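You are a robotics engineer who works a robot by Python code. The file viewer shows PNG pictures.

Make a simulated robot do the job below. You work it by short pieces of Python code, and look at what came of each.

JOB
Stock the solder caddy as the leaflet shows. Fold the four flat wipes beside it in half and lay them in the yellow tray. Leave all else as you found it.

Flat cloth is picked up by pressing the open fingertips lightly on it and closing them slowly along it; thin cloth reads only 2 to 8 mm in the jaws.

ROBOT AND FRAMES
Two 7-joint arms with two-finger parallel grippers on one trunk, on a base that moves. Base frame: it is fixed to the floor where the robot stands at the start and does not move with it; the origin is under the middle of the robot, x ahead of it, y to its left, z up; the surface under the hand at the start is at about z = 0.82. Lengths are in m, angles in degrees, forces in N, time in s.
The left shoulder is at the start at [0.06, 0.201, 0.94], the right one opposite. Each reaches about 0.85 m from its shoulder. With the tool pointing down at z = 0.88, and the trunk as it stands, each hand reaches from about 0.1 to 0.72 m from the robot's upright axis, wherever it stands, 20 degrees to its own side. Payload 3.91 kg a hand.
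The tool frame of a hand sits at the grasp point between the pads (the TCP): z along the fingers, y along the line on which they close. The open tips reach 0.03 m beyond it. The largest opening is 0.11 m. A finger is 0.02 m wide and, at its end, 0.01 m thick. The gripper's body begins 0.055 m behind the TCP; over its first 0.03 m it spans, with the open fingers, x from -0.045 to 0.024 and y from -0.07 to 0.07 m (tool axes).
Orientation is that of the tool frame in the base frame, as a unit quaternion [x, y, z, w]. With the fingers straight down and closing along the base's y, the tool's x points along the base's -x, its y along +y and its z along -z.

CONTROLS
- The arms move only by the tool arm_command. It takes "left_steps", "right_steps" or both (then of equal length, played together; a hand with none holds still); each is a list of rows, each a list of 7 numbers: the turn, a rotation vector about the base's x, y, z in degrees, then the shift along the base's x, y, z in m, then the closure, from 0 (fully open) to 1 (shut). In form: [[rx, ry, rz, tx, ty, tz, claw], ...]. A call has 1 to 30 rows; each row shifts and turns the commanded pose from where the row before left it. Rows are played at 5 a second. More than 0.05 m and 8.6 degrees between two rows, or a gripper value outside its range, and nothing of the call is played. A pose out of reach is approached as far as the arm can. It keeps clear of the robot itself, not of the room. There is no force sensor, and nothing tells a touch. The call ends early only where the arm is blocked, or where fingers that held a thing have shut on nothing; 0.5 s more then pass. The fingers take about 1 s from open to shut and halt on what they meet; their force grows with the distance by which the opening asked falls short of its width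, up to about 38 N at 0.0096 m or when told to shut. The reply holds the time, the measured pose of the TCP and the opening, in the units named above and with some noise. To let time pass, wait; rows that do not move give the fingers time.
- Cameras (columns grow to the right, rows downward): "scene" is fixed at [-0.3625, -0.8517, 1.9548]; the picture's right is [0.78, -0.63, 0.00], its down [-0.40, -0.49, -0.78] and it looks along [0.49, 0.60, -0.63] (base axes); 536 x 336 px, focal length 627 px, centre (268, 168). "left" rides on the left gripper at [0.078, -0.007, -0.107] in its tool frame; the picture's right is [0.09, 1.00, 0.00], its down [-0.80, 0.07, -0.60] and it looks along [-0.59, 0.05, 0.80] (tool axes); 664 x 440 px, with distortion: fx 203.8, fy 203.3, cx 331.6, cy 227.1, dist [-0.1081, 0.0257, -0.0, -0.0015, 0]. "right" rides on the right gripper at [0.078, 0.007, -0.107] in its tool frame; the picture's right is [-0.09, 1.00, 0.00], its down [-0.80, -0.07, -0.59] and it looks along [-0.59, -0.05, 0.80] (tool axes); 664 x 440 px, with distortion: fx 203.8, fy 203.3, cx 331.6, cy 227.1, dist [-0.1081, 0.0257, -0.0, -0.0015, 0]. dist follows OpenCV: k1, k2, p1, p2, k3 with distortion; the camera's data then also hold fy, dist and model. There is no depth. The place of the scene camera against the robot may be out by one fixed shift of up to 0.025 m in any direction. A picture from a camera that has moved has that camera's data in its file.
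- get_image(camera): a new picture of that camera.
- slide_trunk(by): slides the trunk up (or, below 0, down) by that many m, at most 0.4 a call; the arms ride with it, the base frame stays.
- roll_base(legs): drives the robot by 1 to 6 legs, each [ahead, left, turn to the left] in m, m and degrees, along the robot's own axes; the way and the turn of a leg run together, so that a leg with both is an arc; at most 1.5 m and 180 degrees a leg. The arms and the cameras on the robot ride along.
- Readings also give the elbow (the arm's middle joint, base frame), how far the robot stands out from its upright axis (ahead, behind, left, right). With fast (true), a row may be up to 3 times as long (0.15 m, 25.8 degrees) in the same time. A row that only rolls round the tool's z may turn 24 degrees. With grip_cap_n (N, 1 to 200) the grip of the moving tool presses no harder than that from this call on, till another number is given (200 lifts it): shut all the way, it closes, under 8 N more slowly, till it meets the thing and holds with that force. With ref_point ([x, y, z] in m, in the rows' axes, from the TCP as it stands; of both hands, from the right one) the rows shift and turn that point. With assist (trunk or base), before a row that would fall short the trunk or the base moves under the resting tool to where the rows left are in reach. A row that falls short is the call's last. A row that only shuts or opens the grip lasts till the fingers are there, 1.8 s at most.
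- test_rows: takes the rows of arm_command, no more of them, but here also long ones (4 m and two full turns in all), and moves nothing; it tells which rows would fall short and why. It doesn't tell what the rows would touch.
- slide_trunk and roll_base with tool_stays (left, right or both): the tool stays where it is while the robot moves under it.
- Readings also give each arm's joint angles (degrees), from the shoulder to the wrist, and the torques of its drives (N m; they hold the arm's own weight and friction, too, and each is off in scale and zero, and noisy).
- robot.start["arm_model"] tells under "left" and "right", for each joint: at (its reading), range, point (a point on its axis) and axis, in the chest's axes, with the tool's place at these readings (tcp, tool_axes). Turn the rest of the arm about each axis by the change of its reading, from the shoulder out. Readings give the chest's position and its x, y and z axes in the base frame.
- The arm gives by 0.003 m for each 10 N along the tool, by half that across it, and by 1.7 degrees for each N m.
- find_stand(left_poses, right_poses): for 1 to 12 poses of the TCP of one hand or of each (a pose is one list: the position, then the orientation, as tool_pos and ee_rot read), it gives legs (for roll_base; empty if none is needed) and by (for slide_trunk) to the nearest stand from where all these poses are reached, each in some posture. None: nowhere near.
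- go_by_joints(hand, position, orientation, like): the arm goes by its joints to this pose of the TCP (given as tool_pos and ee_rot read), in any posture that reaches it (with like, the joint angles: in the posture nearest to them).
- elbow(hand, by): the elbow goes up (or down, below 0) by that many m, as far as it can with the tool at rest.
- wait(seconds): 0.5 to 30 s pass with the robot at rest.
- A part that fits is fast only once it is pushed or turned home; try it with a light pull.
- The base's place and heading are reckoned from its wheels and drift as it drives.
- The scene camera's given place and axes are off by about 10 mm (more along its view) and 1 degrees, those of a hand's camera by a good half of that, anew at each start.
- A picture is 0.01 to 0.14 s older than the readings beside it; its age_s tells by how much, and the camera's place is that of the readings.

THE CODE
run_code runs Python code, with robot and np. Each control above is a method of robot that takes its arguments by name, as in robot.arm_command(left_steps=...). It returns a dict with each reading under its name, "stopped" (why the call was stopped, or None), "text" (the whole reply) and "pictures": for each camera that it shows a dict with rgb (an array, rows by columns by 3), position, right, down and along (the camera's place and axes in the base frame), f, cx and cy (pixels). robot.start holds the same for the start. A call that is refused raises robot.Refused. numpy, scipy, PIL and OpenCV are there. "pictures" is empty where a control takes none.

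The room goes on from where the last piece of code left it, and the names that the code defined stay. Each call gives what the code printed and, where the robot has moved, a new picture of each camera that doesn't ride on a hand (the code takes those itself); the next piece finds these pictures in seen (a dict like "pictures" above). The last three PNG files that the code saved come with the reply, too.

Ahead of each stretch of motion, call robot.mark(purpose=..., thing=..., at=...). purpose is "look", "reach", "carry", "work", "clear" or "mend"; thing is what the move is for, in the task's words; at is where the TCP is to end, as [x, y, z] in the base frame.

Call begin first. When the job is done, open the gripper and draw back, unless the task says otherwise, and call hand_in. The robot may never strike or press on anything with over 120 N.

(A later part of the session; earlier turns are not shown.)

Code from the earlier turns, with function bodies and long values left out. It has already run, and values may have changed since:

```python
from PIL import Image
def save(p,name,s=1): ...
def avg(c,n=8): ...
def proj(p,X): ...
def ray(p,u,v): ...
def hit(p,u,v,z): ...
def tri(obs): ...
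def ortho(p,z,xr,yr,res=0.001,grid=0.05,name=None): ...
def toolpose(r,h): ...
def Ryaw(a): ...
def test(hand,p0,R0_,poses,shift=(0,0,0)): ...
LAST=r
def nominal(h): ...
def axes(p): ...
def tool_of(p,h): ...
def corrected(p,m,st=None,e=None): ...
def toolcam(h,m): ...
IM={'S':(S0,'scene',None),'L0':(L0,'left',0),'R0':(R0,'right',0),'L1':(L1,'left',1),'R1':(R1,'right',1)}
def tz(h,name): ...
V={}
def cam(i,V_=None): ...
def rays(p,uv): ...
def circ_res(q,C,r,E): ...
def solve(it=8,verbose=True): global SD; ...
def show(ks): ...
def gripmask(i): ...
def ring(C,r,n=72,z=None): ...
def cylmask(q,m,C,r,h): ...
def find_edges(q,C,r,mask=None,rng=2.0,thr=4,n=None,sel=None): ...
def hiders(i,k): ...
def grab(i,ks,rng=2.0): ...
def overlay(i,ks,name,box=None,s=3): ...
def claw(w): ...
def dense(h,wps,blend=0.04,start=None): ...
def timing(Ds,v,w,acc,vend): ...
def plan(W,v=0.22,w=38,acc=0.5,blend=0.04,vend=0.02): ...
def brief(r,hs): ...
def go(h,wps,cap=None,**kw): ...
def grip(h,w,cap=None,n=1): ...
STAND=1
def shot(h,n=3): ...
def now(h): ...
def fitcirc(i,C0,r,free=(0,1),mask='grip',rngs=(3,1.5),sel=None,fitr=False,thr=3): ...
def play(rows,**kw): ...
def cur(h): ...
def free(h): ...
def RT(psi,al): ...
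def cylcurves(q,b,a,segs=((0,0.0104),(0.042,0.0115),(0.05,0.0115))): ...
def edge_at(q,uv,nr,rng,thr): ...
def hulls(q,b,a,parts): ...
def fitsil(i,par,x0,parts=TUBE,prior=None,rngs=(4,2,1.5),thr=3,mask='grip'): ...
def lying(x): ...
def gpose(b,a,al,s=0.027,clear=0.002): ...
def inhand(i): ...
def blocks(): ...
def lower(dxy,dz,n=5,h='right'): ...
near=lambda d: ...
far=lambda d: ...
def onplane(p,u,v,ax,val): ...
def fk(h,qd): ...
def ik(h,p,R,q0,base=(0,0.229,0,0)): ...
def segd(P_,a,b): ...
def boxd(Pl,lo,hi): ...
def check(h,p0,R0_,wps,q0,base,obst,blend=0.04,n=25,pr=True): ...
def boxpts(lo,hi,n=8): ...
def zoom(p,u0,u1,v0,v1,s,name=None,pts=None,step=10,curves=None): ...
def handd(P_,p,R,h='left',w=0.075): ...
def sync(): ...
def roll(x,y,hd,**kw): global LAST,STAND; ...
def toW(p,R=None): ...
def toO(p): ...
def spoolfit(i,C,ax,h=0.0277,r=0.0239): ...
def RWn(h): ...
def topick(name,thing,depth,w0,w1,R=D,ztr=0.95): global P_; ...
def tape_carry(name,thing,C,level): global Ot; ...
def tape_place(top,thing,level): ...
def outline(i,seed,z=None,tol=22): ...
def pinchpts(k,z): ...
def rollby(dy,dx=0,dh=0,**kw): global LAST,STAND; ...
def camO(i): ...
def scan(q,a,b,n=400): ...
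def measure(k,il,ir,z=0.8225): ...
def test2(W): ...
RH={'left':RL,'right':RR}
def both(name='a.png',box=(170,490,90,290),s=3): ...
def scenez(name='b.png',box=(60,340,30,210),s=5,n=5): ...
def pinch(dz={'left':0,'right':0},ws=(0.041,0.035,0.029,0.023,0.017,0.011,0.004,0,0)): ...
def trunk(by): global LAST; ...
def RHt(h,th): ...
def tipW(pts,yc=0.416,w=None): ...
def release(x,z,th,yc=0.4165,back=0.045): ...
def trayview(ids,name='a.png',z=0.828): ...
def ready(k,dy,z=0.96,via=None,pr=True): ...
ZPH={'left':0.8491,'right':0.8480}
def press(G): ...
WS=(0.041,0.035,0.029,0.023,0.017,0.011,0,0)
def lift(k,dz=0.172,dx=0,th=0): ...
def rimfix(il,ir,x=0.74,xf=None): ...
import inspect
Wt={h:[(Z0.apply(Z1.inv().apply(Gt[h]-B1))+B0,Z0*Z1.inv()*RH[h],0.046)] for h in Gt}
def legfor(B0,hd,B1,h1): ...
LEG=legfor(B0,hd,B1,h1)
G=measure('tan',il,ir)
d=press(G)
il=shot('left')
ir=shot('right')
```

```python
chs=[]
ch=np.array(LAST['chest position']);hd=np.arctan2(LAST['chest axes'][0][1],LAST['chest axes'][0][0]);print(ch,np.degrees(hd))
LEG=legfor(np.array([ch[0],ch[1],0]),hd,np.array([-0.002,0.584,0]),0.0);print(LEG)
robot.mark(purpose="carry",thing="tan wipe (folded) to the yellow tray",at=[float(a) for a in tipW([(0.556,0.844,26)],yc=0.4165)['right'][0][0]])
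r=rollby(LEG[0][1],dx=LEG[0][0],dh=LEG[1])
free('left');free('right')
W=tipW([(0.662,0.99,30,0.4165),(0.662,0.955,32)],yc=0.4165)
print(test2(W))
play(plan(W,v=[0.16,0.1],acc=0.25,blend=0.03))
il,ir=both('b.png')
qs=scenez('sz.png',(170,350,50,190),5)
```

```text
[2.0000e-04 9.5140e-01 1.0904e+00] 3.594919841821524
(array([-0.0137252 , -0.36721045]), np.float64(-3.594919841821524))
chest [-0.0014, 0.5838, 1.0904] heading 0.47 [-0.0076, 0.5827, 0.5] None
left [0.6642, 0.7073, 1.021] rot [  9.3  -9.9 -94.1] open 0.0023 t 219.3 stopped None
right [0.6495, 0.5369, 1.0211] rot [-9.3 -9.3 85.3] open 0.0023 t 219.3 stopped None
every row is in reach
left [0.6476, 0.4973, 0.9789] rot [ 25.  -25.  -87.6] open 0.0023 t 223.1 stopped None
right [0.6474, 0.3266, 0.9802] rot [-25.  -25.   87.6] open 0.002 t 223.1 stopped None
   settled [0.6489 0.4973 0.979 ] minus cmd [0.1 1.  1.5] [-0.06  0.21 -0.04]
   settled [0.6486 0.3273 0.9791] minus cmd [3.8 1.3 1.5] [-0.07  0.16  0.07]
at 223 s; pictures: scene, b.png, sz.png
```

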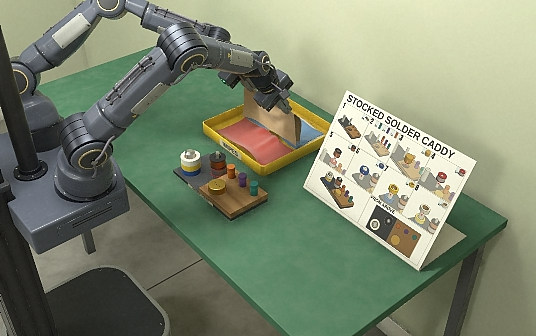

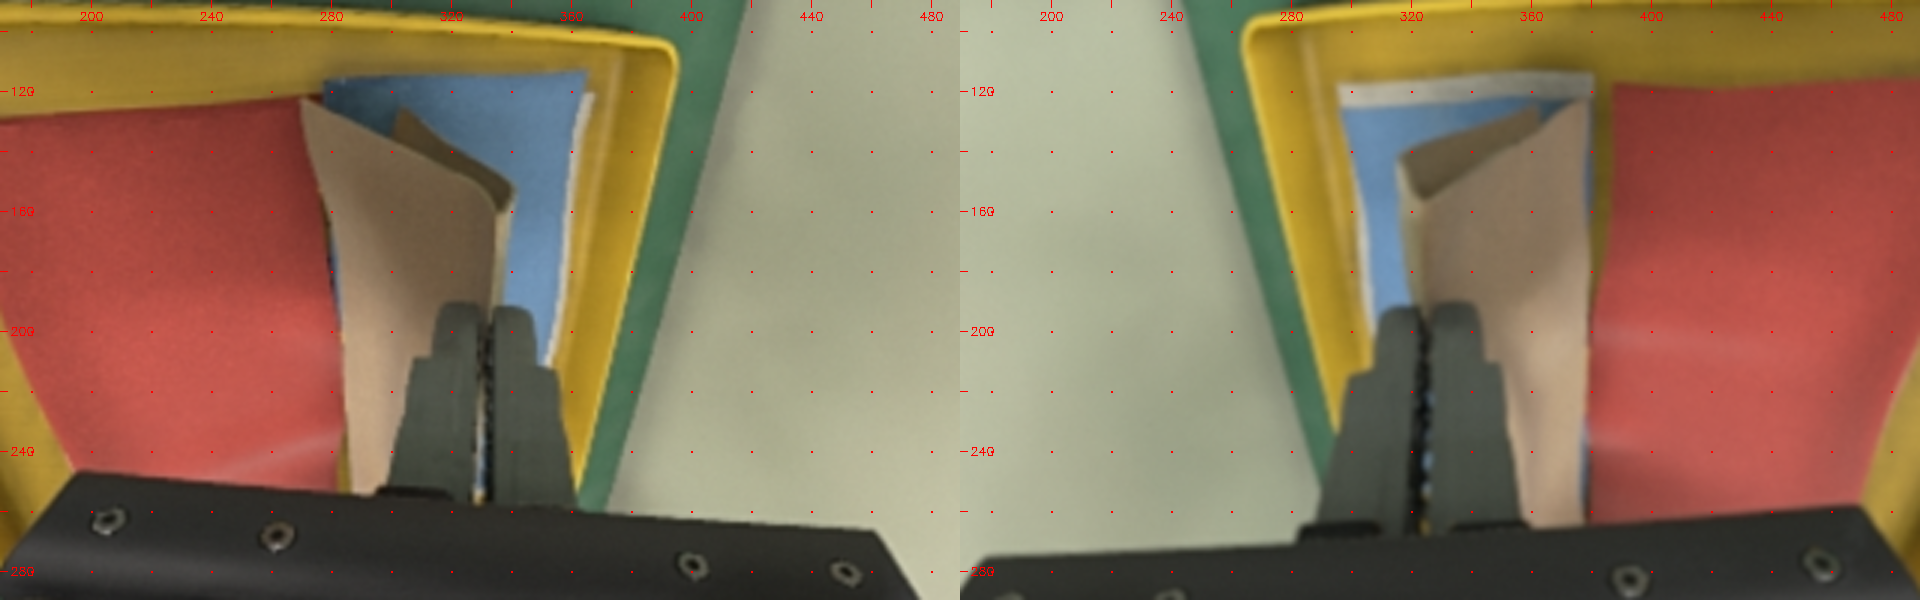

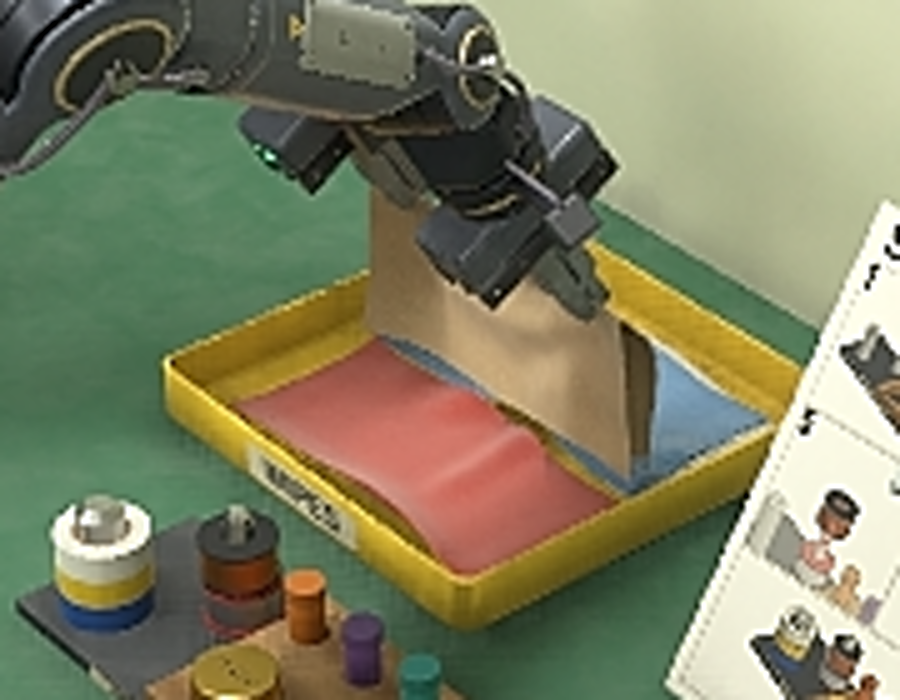

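```python
trayview([il,ir],'a.png',0.860)
trayview([il,ir,qs],'c.png',0.829)
import types
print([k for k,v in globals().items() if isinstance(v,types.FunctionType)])
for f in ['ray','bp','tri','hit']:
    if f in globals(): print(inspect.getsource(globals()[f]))
```

```text
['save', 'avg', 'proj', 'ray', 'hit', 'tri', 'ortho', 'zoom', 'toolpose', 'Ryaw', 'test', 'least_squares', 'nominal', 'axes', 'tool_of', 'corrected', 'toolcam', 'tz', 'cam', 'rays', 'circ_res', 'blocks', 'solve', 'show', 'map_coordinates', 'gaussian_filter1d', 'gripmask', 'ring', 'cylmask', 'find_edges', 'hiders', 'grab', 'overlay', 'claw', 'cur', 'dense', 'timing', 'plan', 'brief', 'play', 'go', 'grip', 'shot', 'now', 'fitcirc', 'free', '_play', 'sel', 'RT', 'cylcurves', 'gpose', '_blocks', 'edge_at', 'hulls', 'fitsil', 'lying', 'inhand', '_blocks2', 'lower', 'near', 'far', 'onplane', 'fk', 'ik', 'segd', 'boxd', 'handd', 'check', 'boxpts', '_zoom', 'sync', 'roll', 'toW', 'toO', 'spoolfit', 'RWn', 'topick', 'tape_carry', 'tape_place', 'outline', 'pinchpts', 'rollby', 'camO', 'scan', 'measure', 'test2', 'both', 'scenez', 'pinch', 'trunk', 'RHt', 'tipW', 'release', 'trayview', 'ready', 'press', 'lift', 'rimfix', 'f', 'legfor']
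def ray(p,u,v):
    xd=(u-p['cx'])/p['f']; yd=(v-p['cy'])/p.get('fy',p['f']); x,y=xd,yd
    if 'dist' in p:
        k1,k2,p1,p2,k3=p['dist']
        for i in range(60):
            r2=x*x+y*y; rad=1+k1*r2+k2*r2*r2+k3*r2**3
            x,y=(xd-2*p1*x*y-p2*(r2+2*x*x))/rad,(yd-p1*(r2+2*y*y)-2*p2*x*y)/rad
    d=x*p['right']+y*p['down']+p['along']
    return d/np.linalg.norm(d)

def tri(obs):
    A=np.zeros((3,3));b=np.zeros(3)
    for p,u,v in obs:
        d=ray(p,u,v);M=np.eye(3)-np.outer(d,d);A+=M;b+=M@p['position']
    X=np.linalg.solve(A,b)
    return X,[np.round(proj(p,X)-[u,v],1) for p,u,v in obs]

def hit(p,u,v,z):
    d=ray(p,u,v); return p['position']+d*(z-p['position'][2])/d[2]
at 223 s; pictures: a.png, c.png
```

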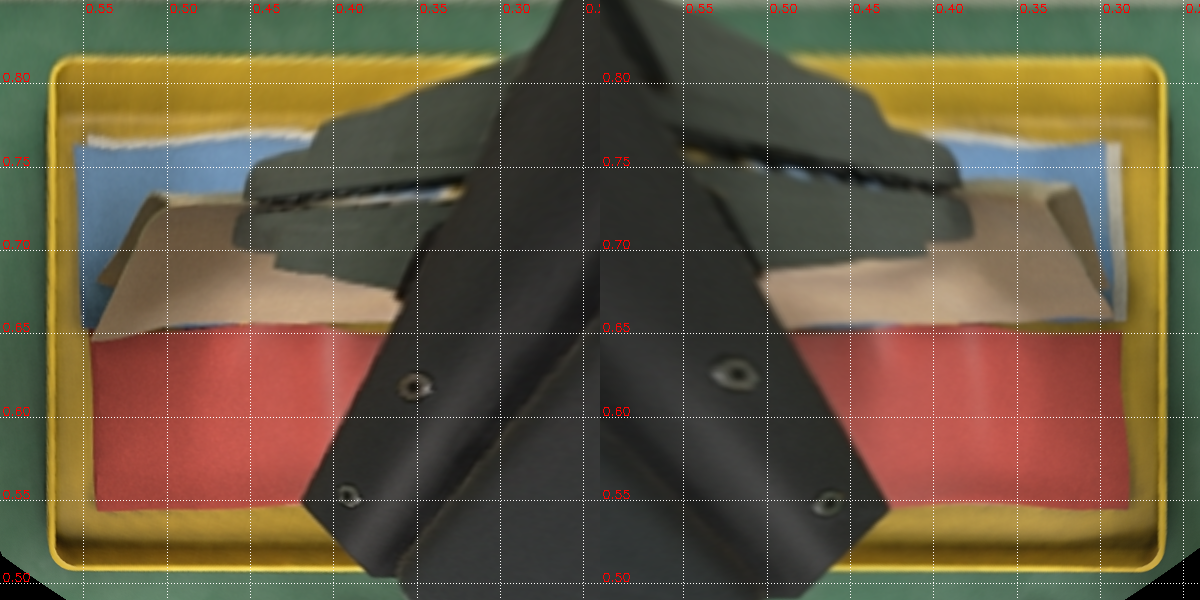

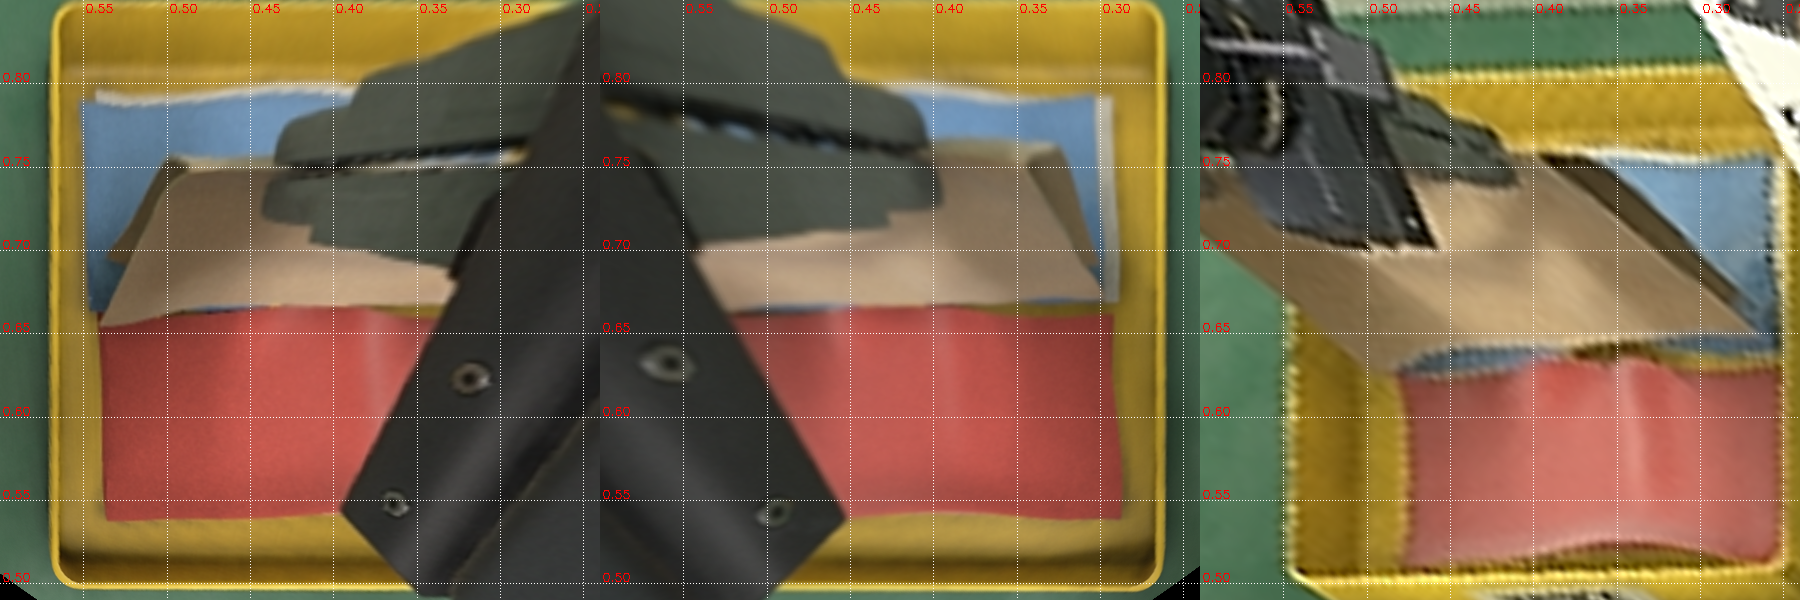

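```python
V['st%d'%STAND]=np.array([0.003,0.0048,0])
W=tipW([(0.655,0.937,31),(0.630,0.922,31),(0.593,0.885,29),(0.562,0.848,27),(0.555,0.842,26)],yc=0.4165)
print(test2(W))
play(plan(W,v=0.08,acc=0.25,blend=0.015))
il,ir=both('b.png',box=(150,510,60,290),s=2.6)
qs=scenez('sz.png',(170,350,50,190),5)
trayview([il,ir],'c.png',0.834)
```

```text
every row is in reach
left [0.5383, 0.4972, 0.8676] rot [ 20.6 -20.5 -88.4] open 0.0023 t 225.9 stopped None
right [0.5388, 0.3263, 0.8689] rot [-20.2 -20.4  88.4] open 0.002 t 225.9 stopped None
   settled [0.5395 0.4971 0.8676] minus cmd [-0.9  1.1  1.7] [ 0.09 -0.2  -0.05]
   settled [0.54   0.3268 0.8678] minus cmd [3.7 1.1 1.7] [-0.09  0.09  0.03]
at 226 s; pictures: scene, b.png, sz.png, c.png
```

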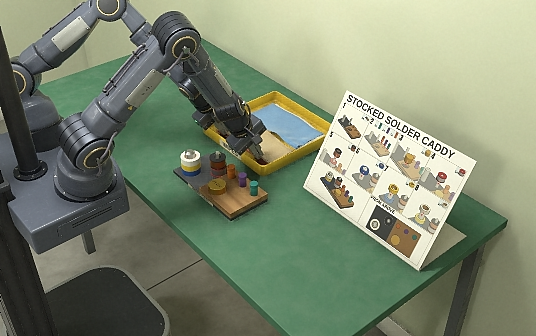

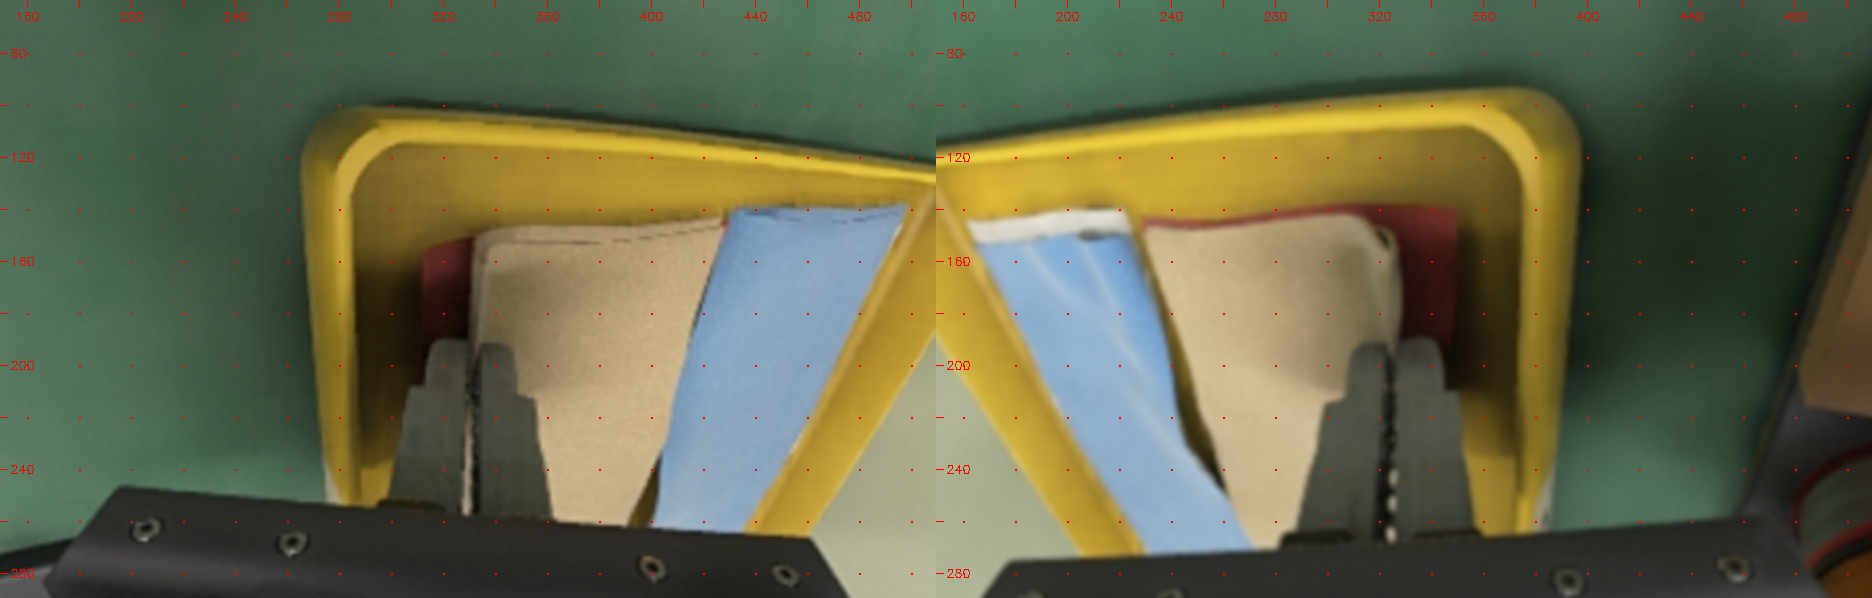

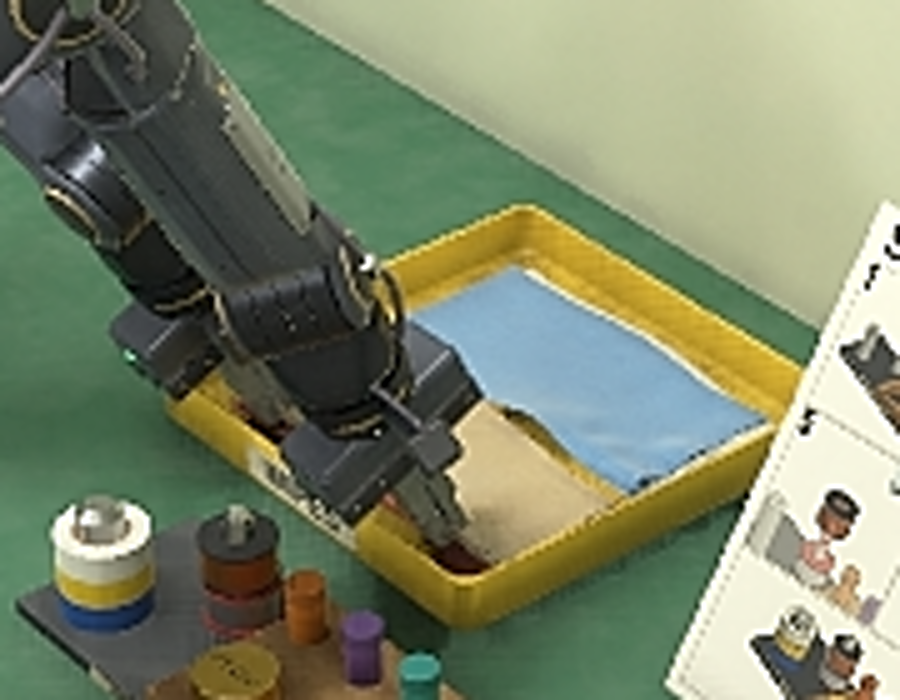

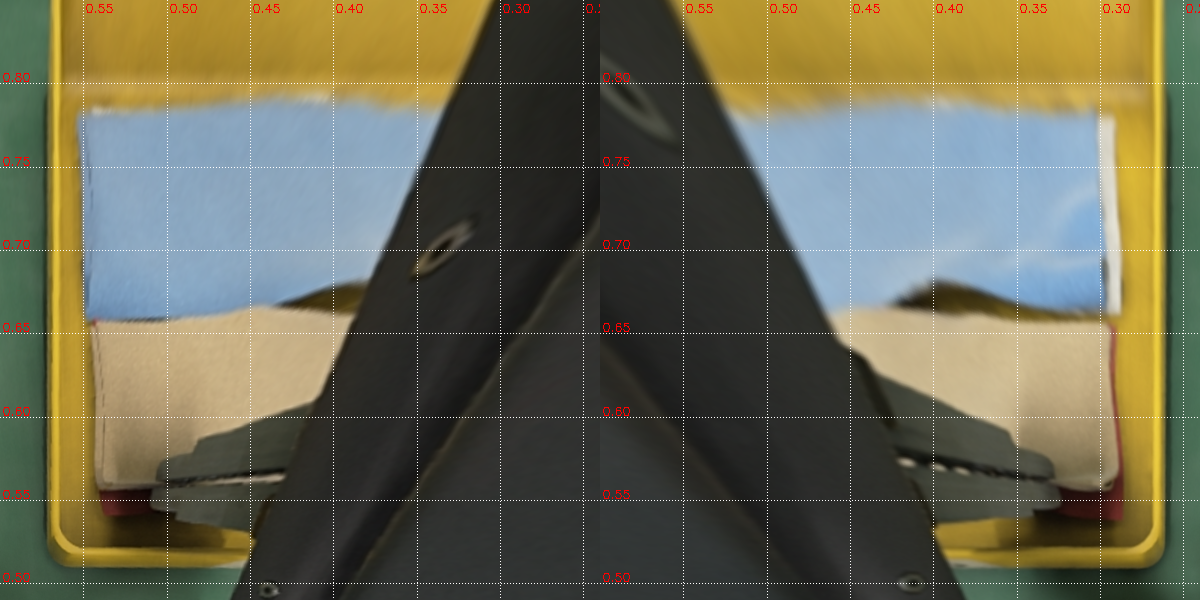

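```python
robot.mark(purpose="clear",thing="tan wipe",at=[float(a) for a in tipW([(0.545,0.96,16)],yc=0.4165)['right'][0][0]])
p1=release(0.555,0.842,26,yc=0.4165,back=0.04)
x,z,th,y,_=p1[0]
W=tipW([(x,z,th,y,0.014),(0.545,0.96,16,0.4165,0.06)],yc=0.4165)
play(plan(W,v=[0.08,0.16],acc=0.4,blend=0.015))
il,ir=both('b.png',box=(150,510,60,290),s=2.6)
qs=scenez('sz.png',(170,350,50,190),5)
trayview([il,ir],'c.png',0.832)
```

```text
left [0.5387, 0.4971, 0.8688] rot [ 20.6 -20.4 -88.5] open 0.0142 t 227.0 stopped None
right [0.5389, 0.3267, 0.8698] rot [-20.1 -20.4  88.4] open 0.0142 t 227.0 stopped None
   settled [0.54   0.4969 0.8689] minus cmd [-0.4  0.9  1.9] [ 0.17 -0.14 -0.06]
   settled [0.5401 0.3273 0.8686] minus cmd [3.8 1.7 1.6] [-0.02  0.17  0.06]
left [0.5339, 0.4972, 0.9866] rot [ 12.6 -12.6 -89.5] open 0.0594 t 229.6 stopped None
right [0.5338, 0.3264, 0.9889] rot [-12.8 -12.9  89.4] open 0.0604 t 229.6 stopped None
   settled [0.5352 0.497  0.9865] minus cmd [0.3 1.  0.8] [-0.04 -0.11 -0.11]
   settled [0.5349 0.3269 0.9875] minus cmd [4.  1.3 1.7] [ 0.04 -0.3   0.02]
at 230 s; pictures: scene, b.png, sz.png, c.png
```

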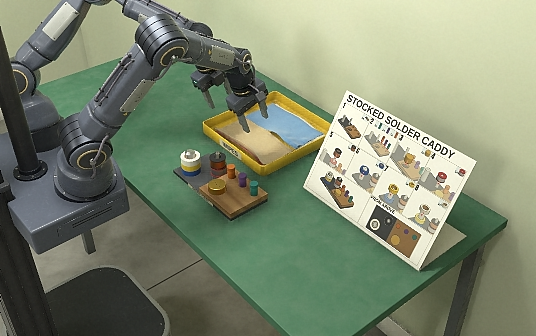

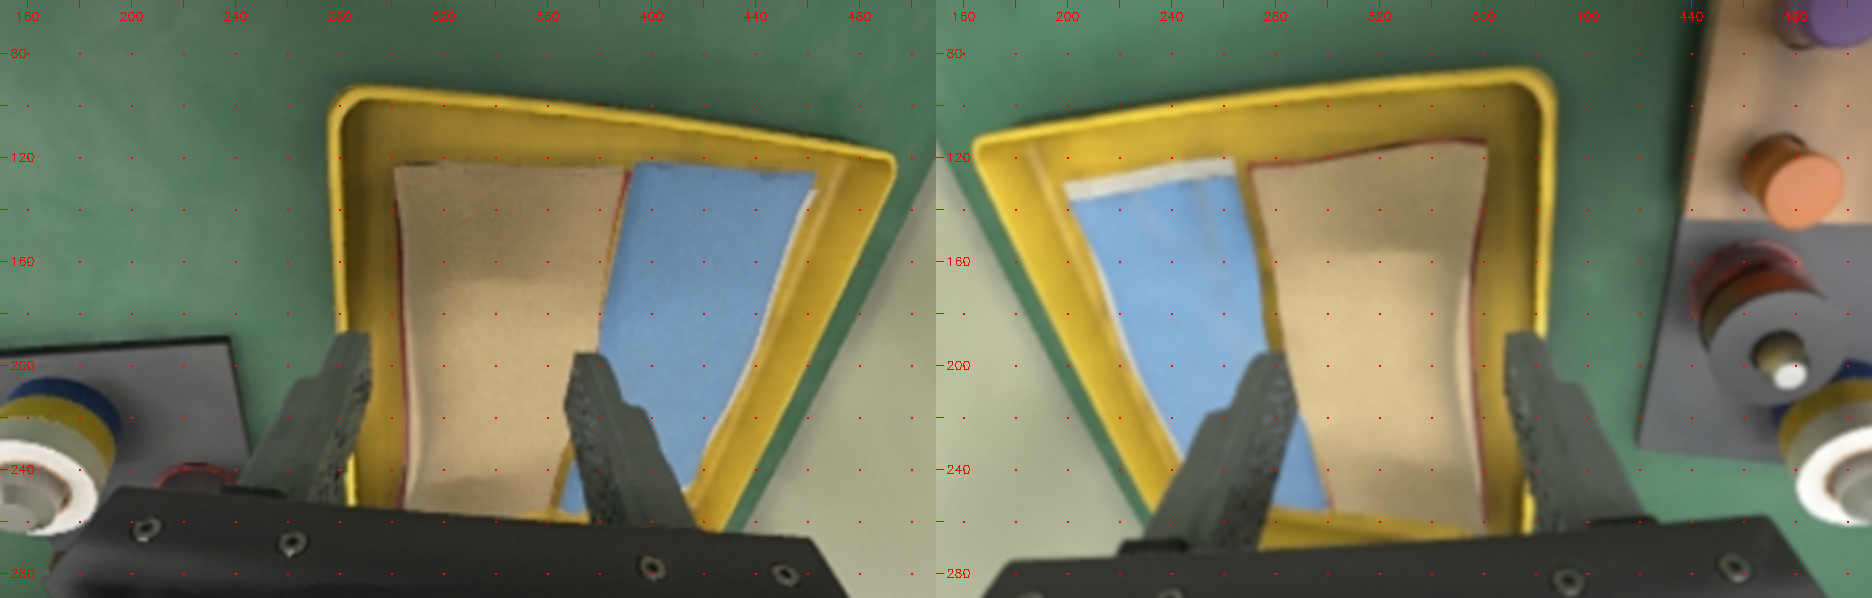

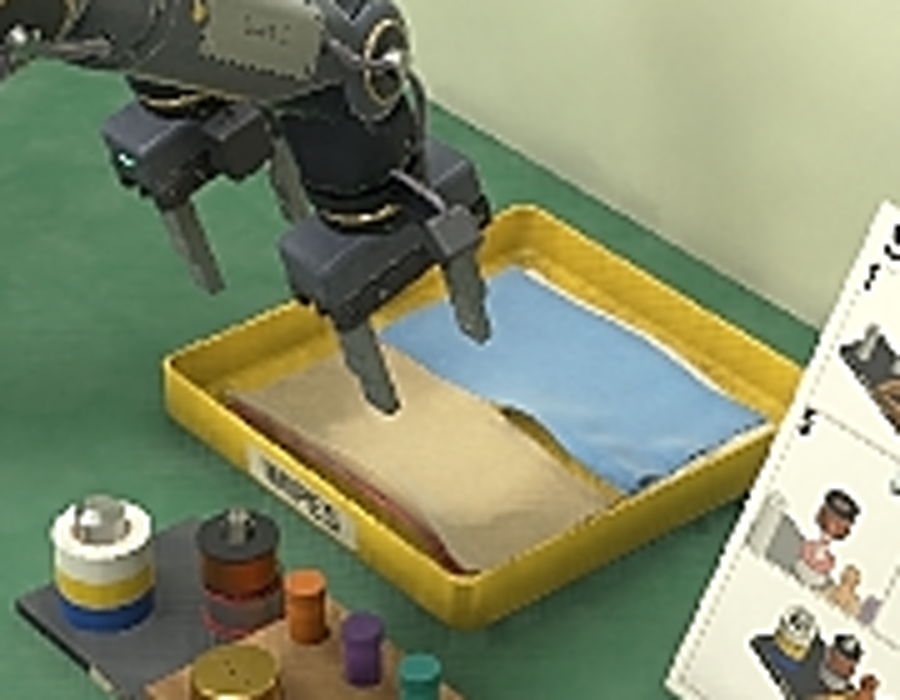

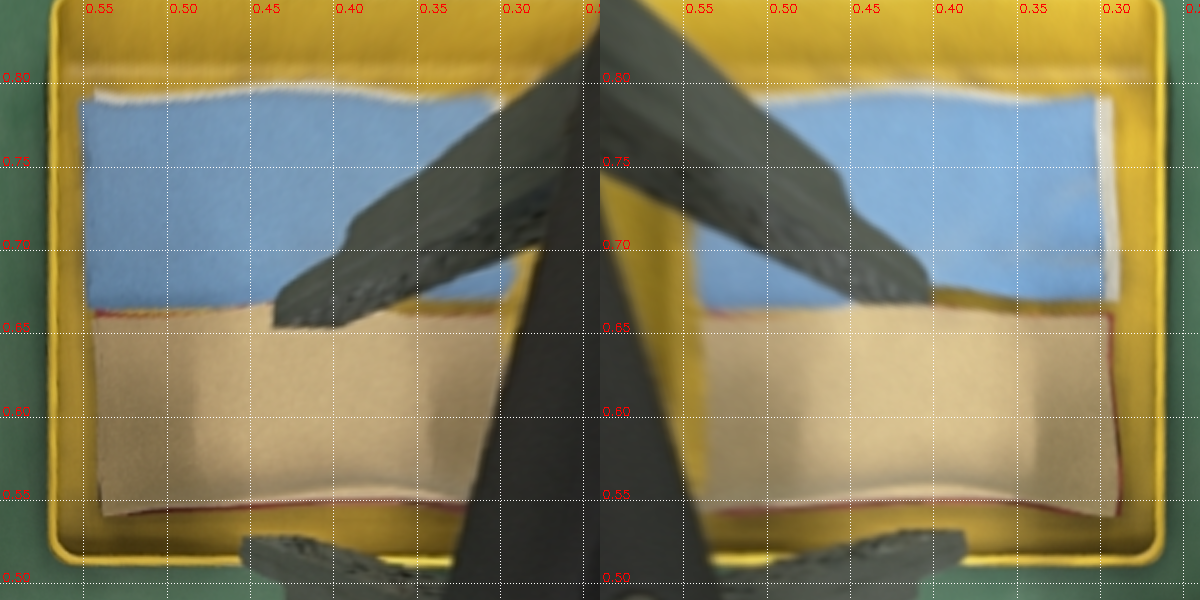

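```python
qs=avg('scene',12)
print(qs['position'], cam(il)['position'], cam(ir)['position'])
zoom(qs,200,335,85,180,10,'sz.png',step=10)
Image.fromarray(np.hstack([zoom(avg('left',6),270,480,100,280,4.5,step=10),zoom(avg('right',6),180,390,100,280,4.5,step=10)])).save('b.png')
```

```text
[-0.3626 -0.8517  1.9548] [0.50217441 0.58164661 1.09455164] [0.49821133 0.25416606 1.08535499]
at 230 s; pictures: sz.png, b.png
```

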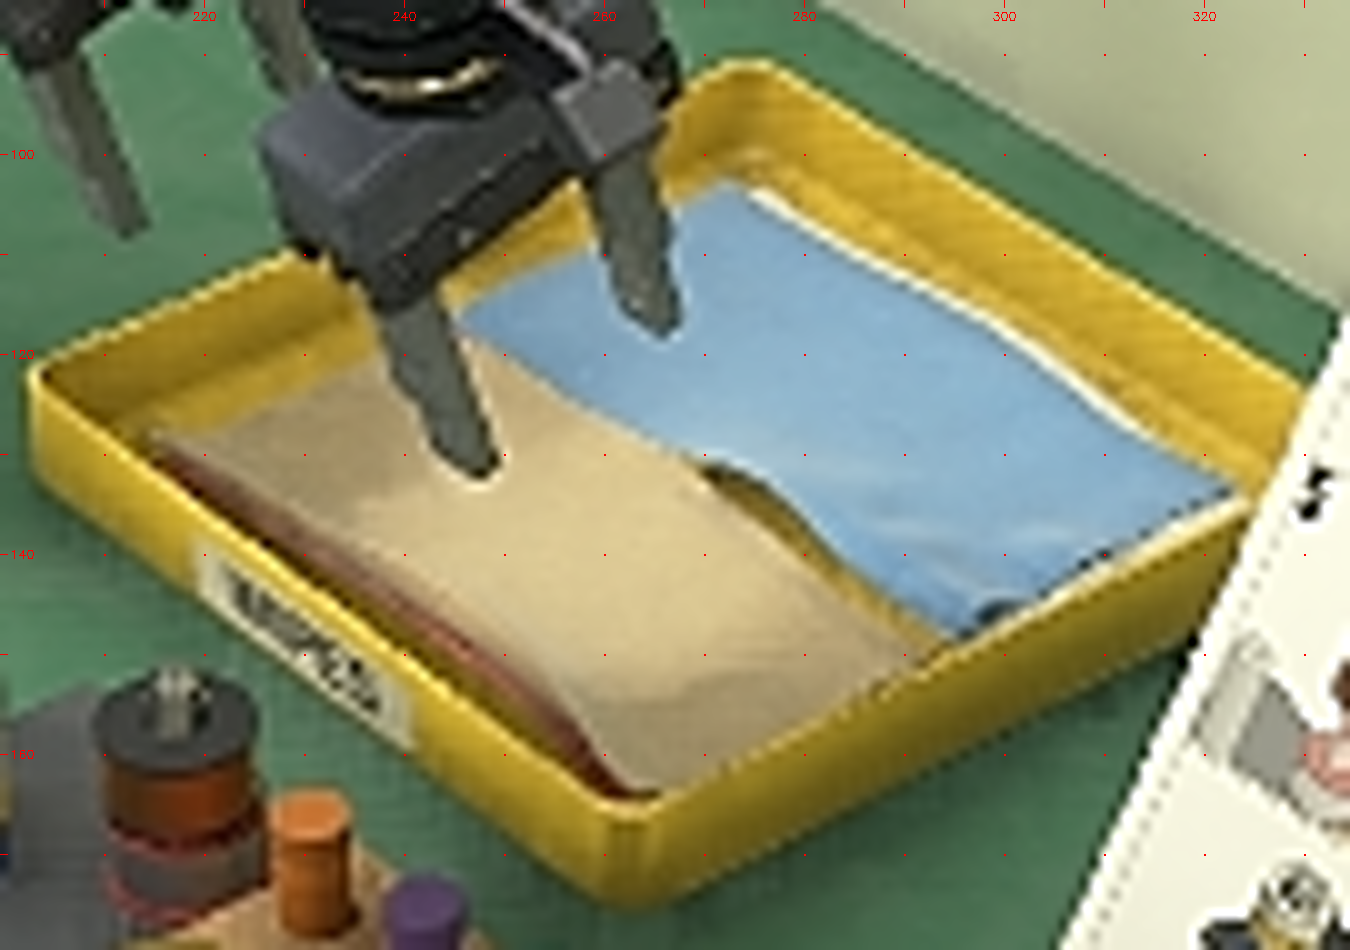

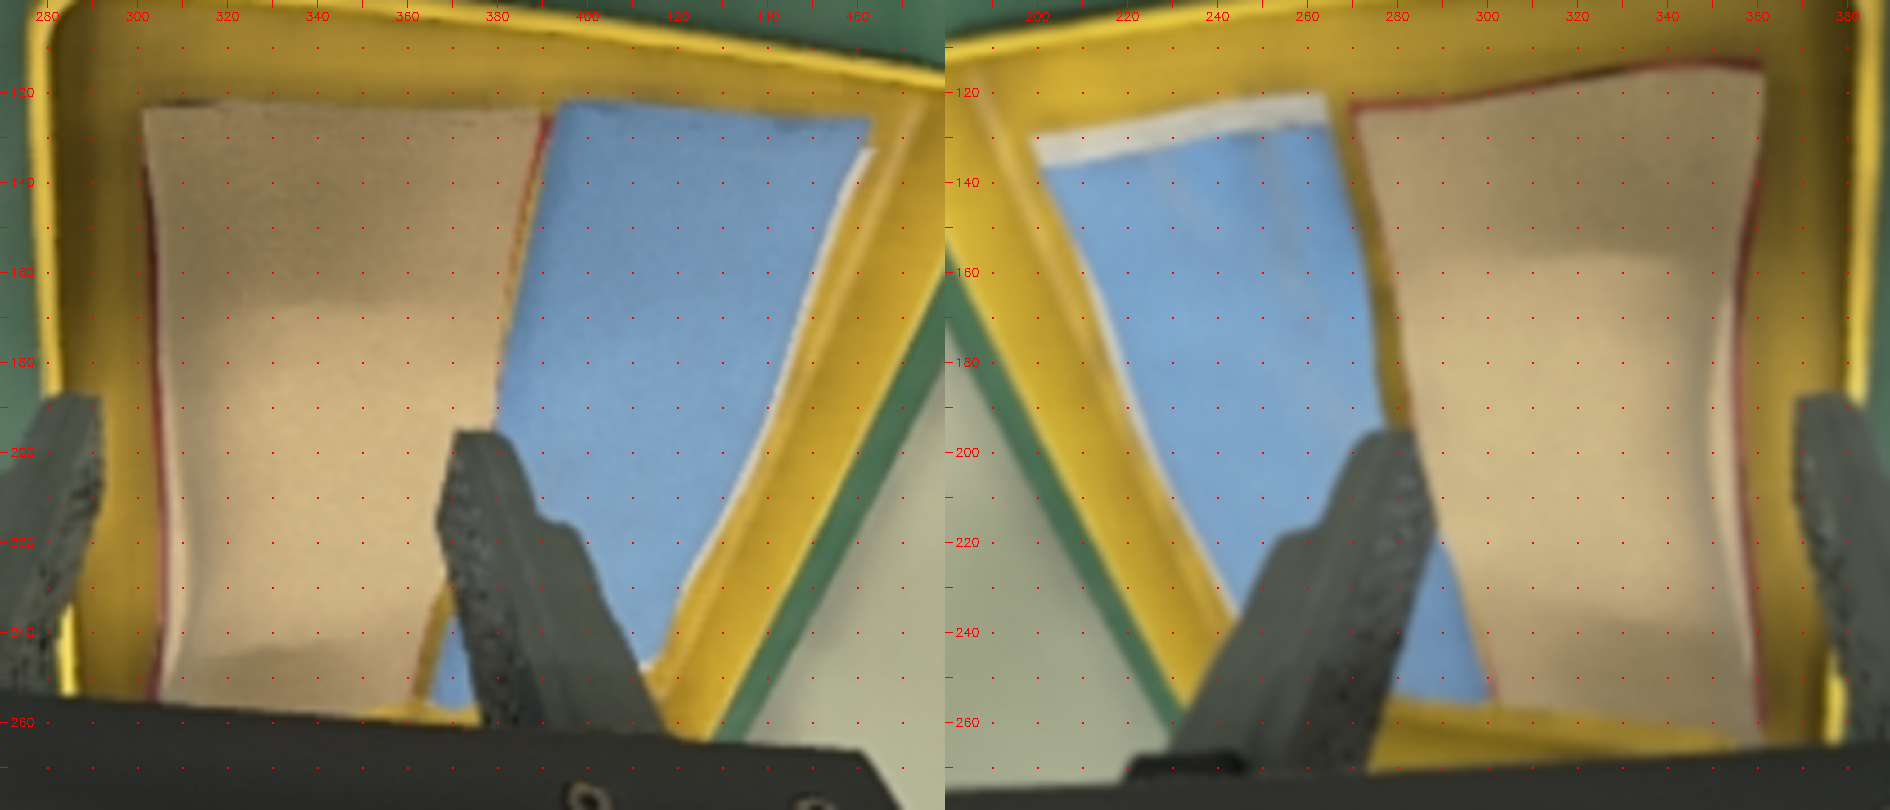

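```python
print([k for k in V if k.startswith('m_')], [(k,IM[k][1]) for k in IM if IM[k][1]=='scene'])
sc=corrected(qs,V['m_scene'])
def onx(p,u,v,x):
    d=ray(p,u,v);return p['position']+d*(x-p['position'][0])/d[0]
f_=lambda a,b:(200+(a+.5)/10-.5,85+(b+.5)/10-.5)
for n,(a,b),x in[('rim nl',(32,378),0.514),('rim nr',(630,815),0.514),('tan corner',(150,430),0.543),('tan',(280,490),0.551),('tan',(400,560),0.555),('tan',(470,610),0.559),('tan',(540,675),0.557),('tan',(590,740),0.55),('redbot',(400,612),0.55),('redbot',(470,662),0.552),('redbot',(540,722),0.551),('tanfar',(600,410),0.666),('tanfar',(690,465),0.668),('tanfar',(780,540),0.666),('tanfar',(920,660),0.664),('blue near',(730,460),0.68),('blue near',(790,495),0.679),('blue near',(950,635),0.674),('blue near',(465,320),0.67)]:
    print(n,onx(sc,*f_(a,b),x).round(4))
```

```text
['m_left', 'm_right', 'm_scene'] [('S', 'scene'), ('S2', 'scene'), ('S3', 'scene'), ('S4', 'scene'), ('S5', 'scene')]
rim nl [0.514 0.567 0.859]
rim nr [0.514  0.2655 0.8597]
tan corner [0.543  0.5457 0.8374]
tan [0.551  0.4863 0.8415]
tan [0.555  0.4293 0.8432]
tan [0.559  0.3995 0.8386]
tan [0.557  0.3625 0.8354]
tan [0.55   0.3297 0.8328]
redbot [0.55   0.4237 0.8289]
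redbot [0.552  0.3912 0.8268]
redbot [0.551  0.3555 0.8245]
tanfar [0.666  0.4691 0.8304]
tanfar [0.668  0.4259 0.8305]
tanfar [0.666  0.379  0.8271]
tanfar [0.664  0.3098 0.8196]
blue near [0.68   0.4204 0.8299]
blue near [0.679  0.3895 0.8329]
blue near [0.674  0.3073 0.8258]
blue near [0.67   0.5456 0.8258]
at 230 s; pictures: none, as the robot has not moved
```

```python
free('left');free('right')
W=tipW([(0.45,1.02,8,0.45,0.11)],yc=0.45)
print(test2(W))
robot.mark(purpose="clear",thing="hands away from the yellow tray and the caddy",at=[float(a) for a in W['right'][0][0]])
play(plan(W,v=0.16,acc=0.4))
q1=avg('scene',10);q0=IM['S'][0]
Image.fromarray(np.hstack([zoom(q0,100,520,20,300,2,step=0),zoom(q1,100,520,20,300,2,step=0)])).save('a.png')
Image.fromarray(np.hstack([zoom(q1,160,340,80,230,5,step=0),zoom(q1,300,480,85,235,5,step=0)])).save('sz.png')
il,ir=both('b.png',box=(150,510,40,290),s=2.6)
```

```text
every row is in reach
left [0.4419, 0.53, 1.0485] rot [  6.5  -6.2 -90.2] open 0.1099 t 231.3 stopped None
right [0.4417, 0.3599, 1.0487] rot [-6.2 -6.5 89.8] open 0.1099 t 231.3 stopped None
   settled [0.4432 0.5297 1.0484] minus cmd [0.4 0.5 1.6] [ 0.15 -0.14 -0.22]
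   settled [0.4429 0.3605 1.0475] minus cmd [3.8 1.6 1.6] [-0.01 -0.05 -0.12]
at 231 s; pictures: scene, a.png, sz.png, b.png
```

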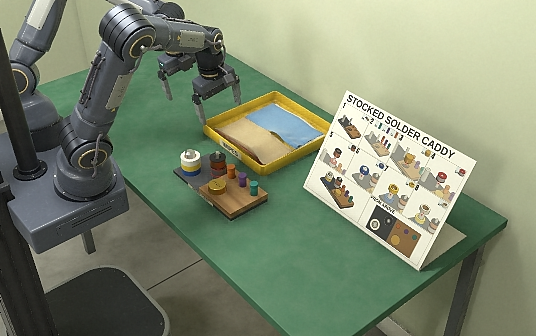

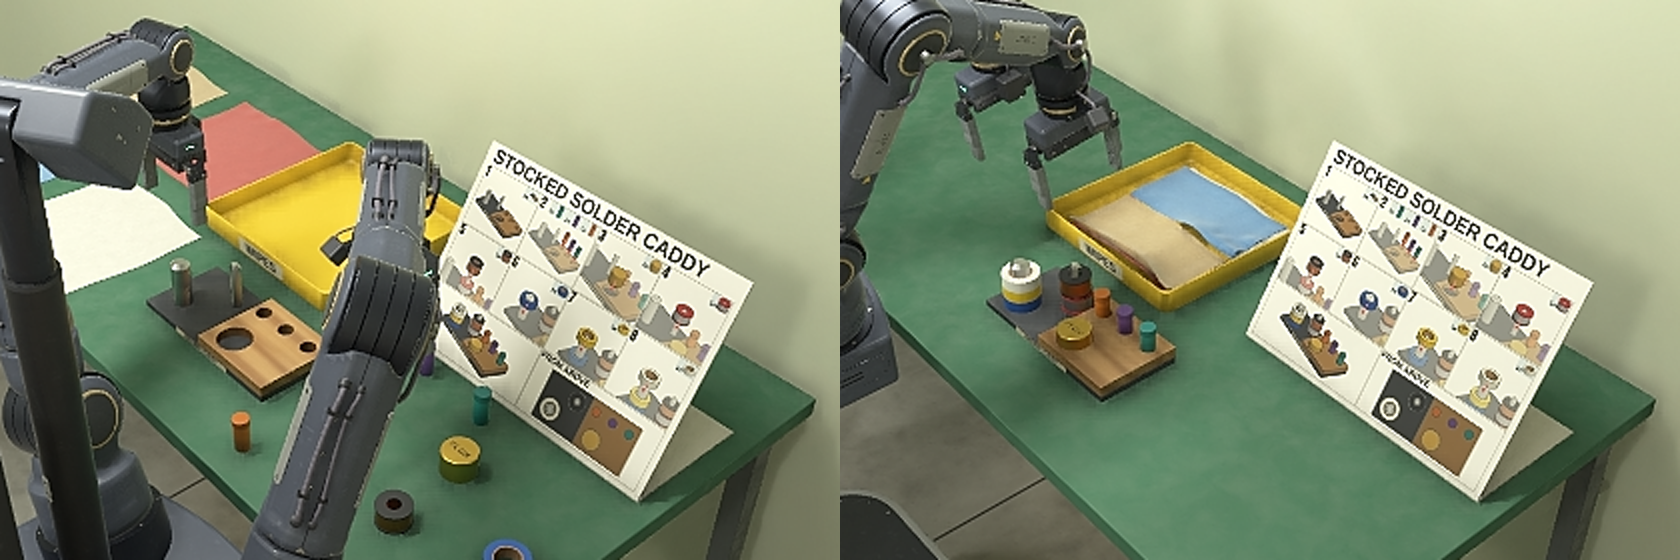

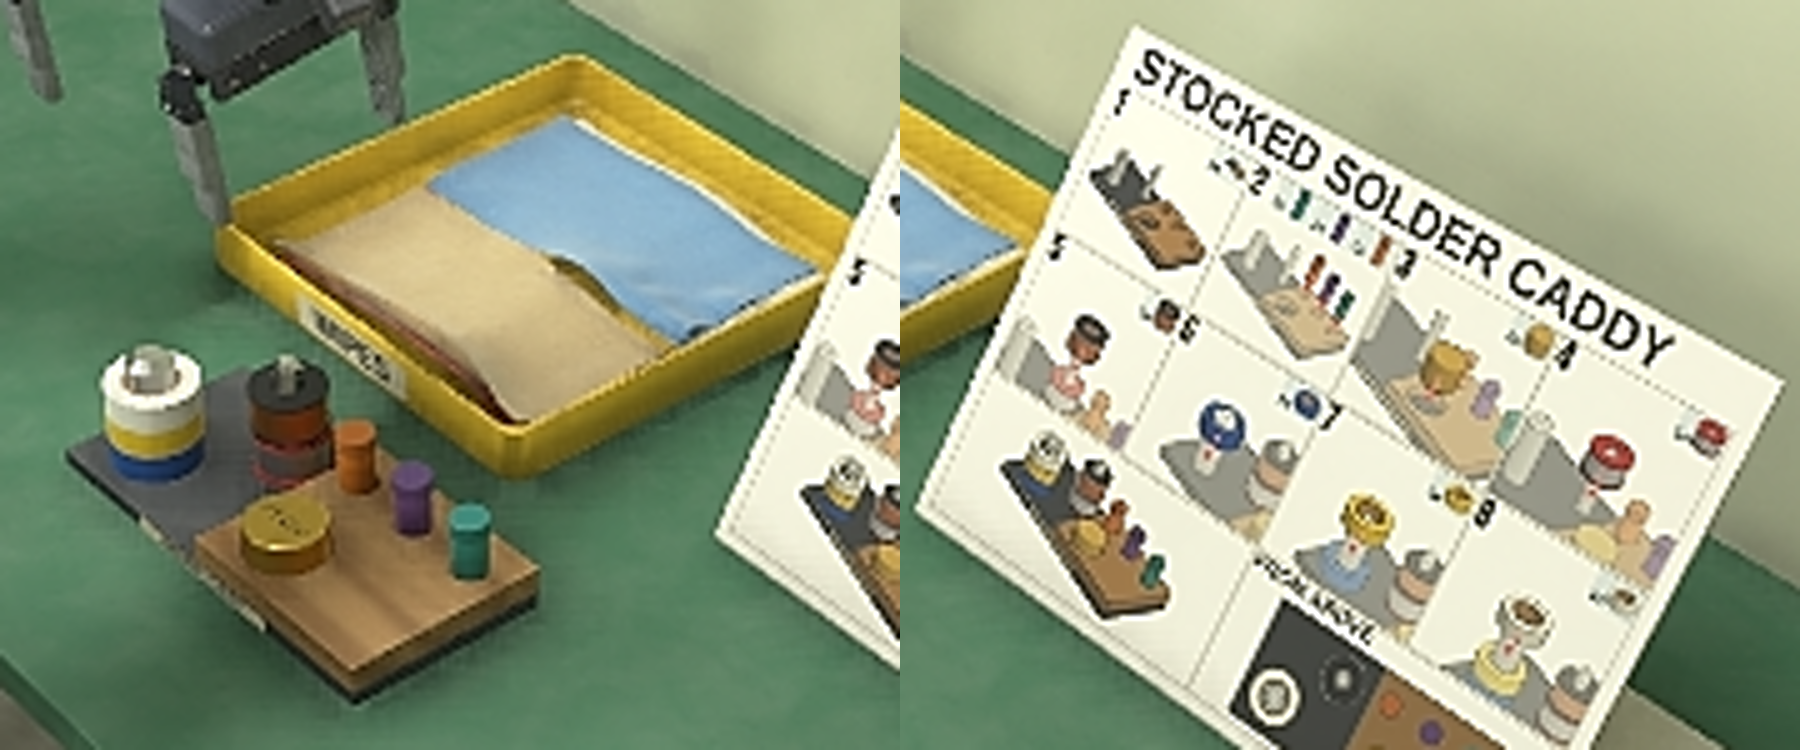

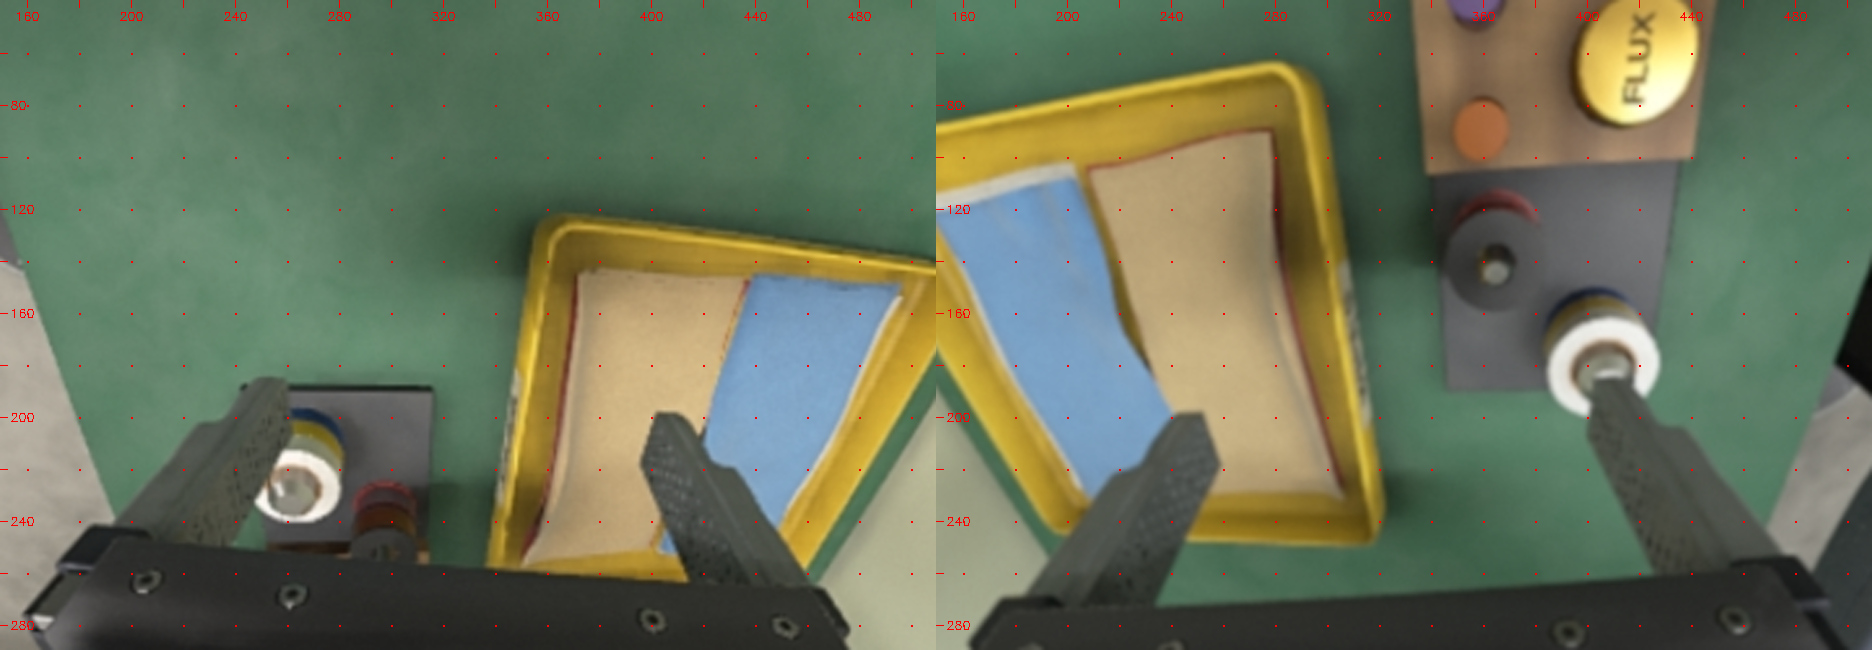

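Request:
hand_in()

```text
Handed in.
```

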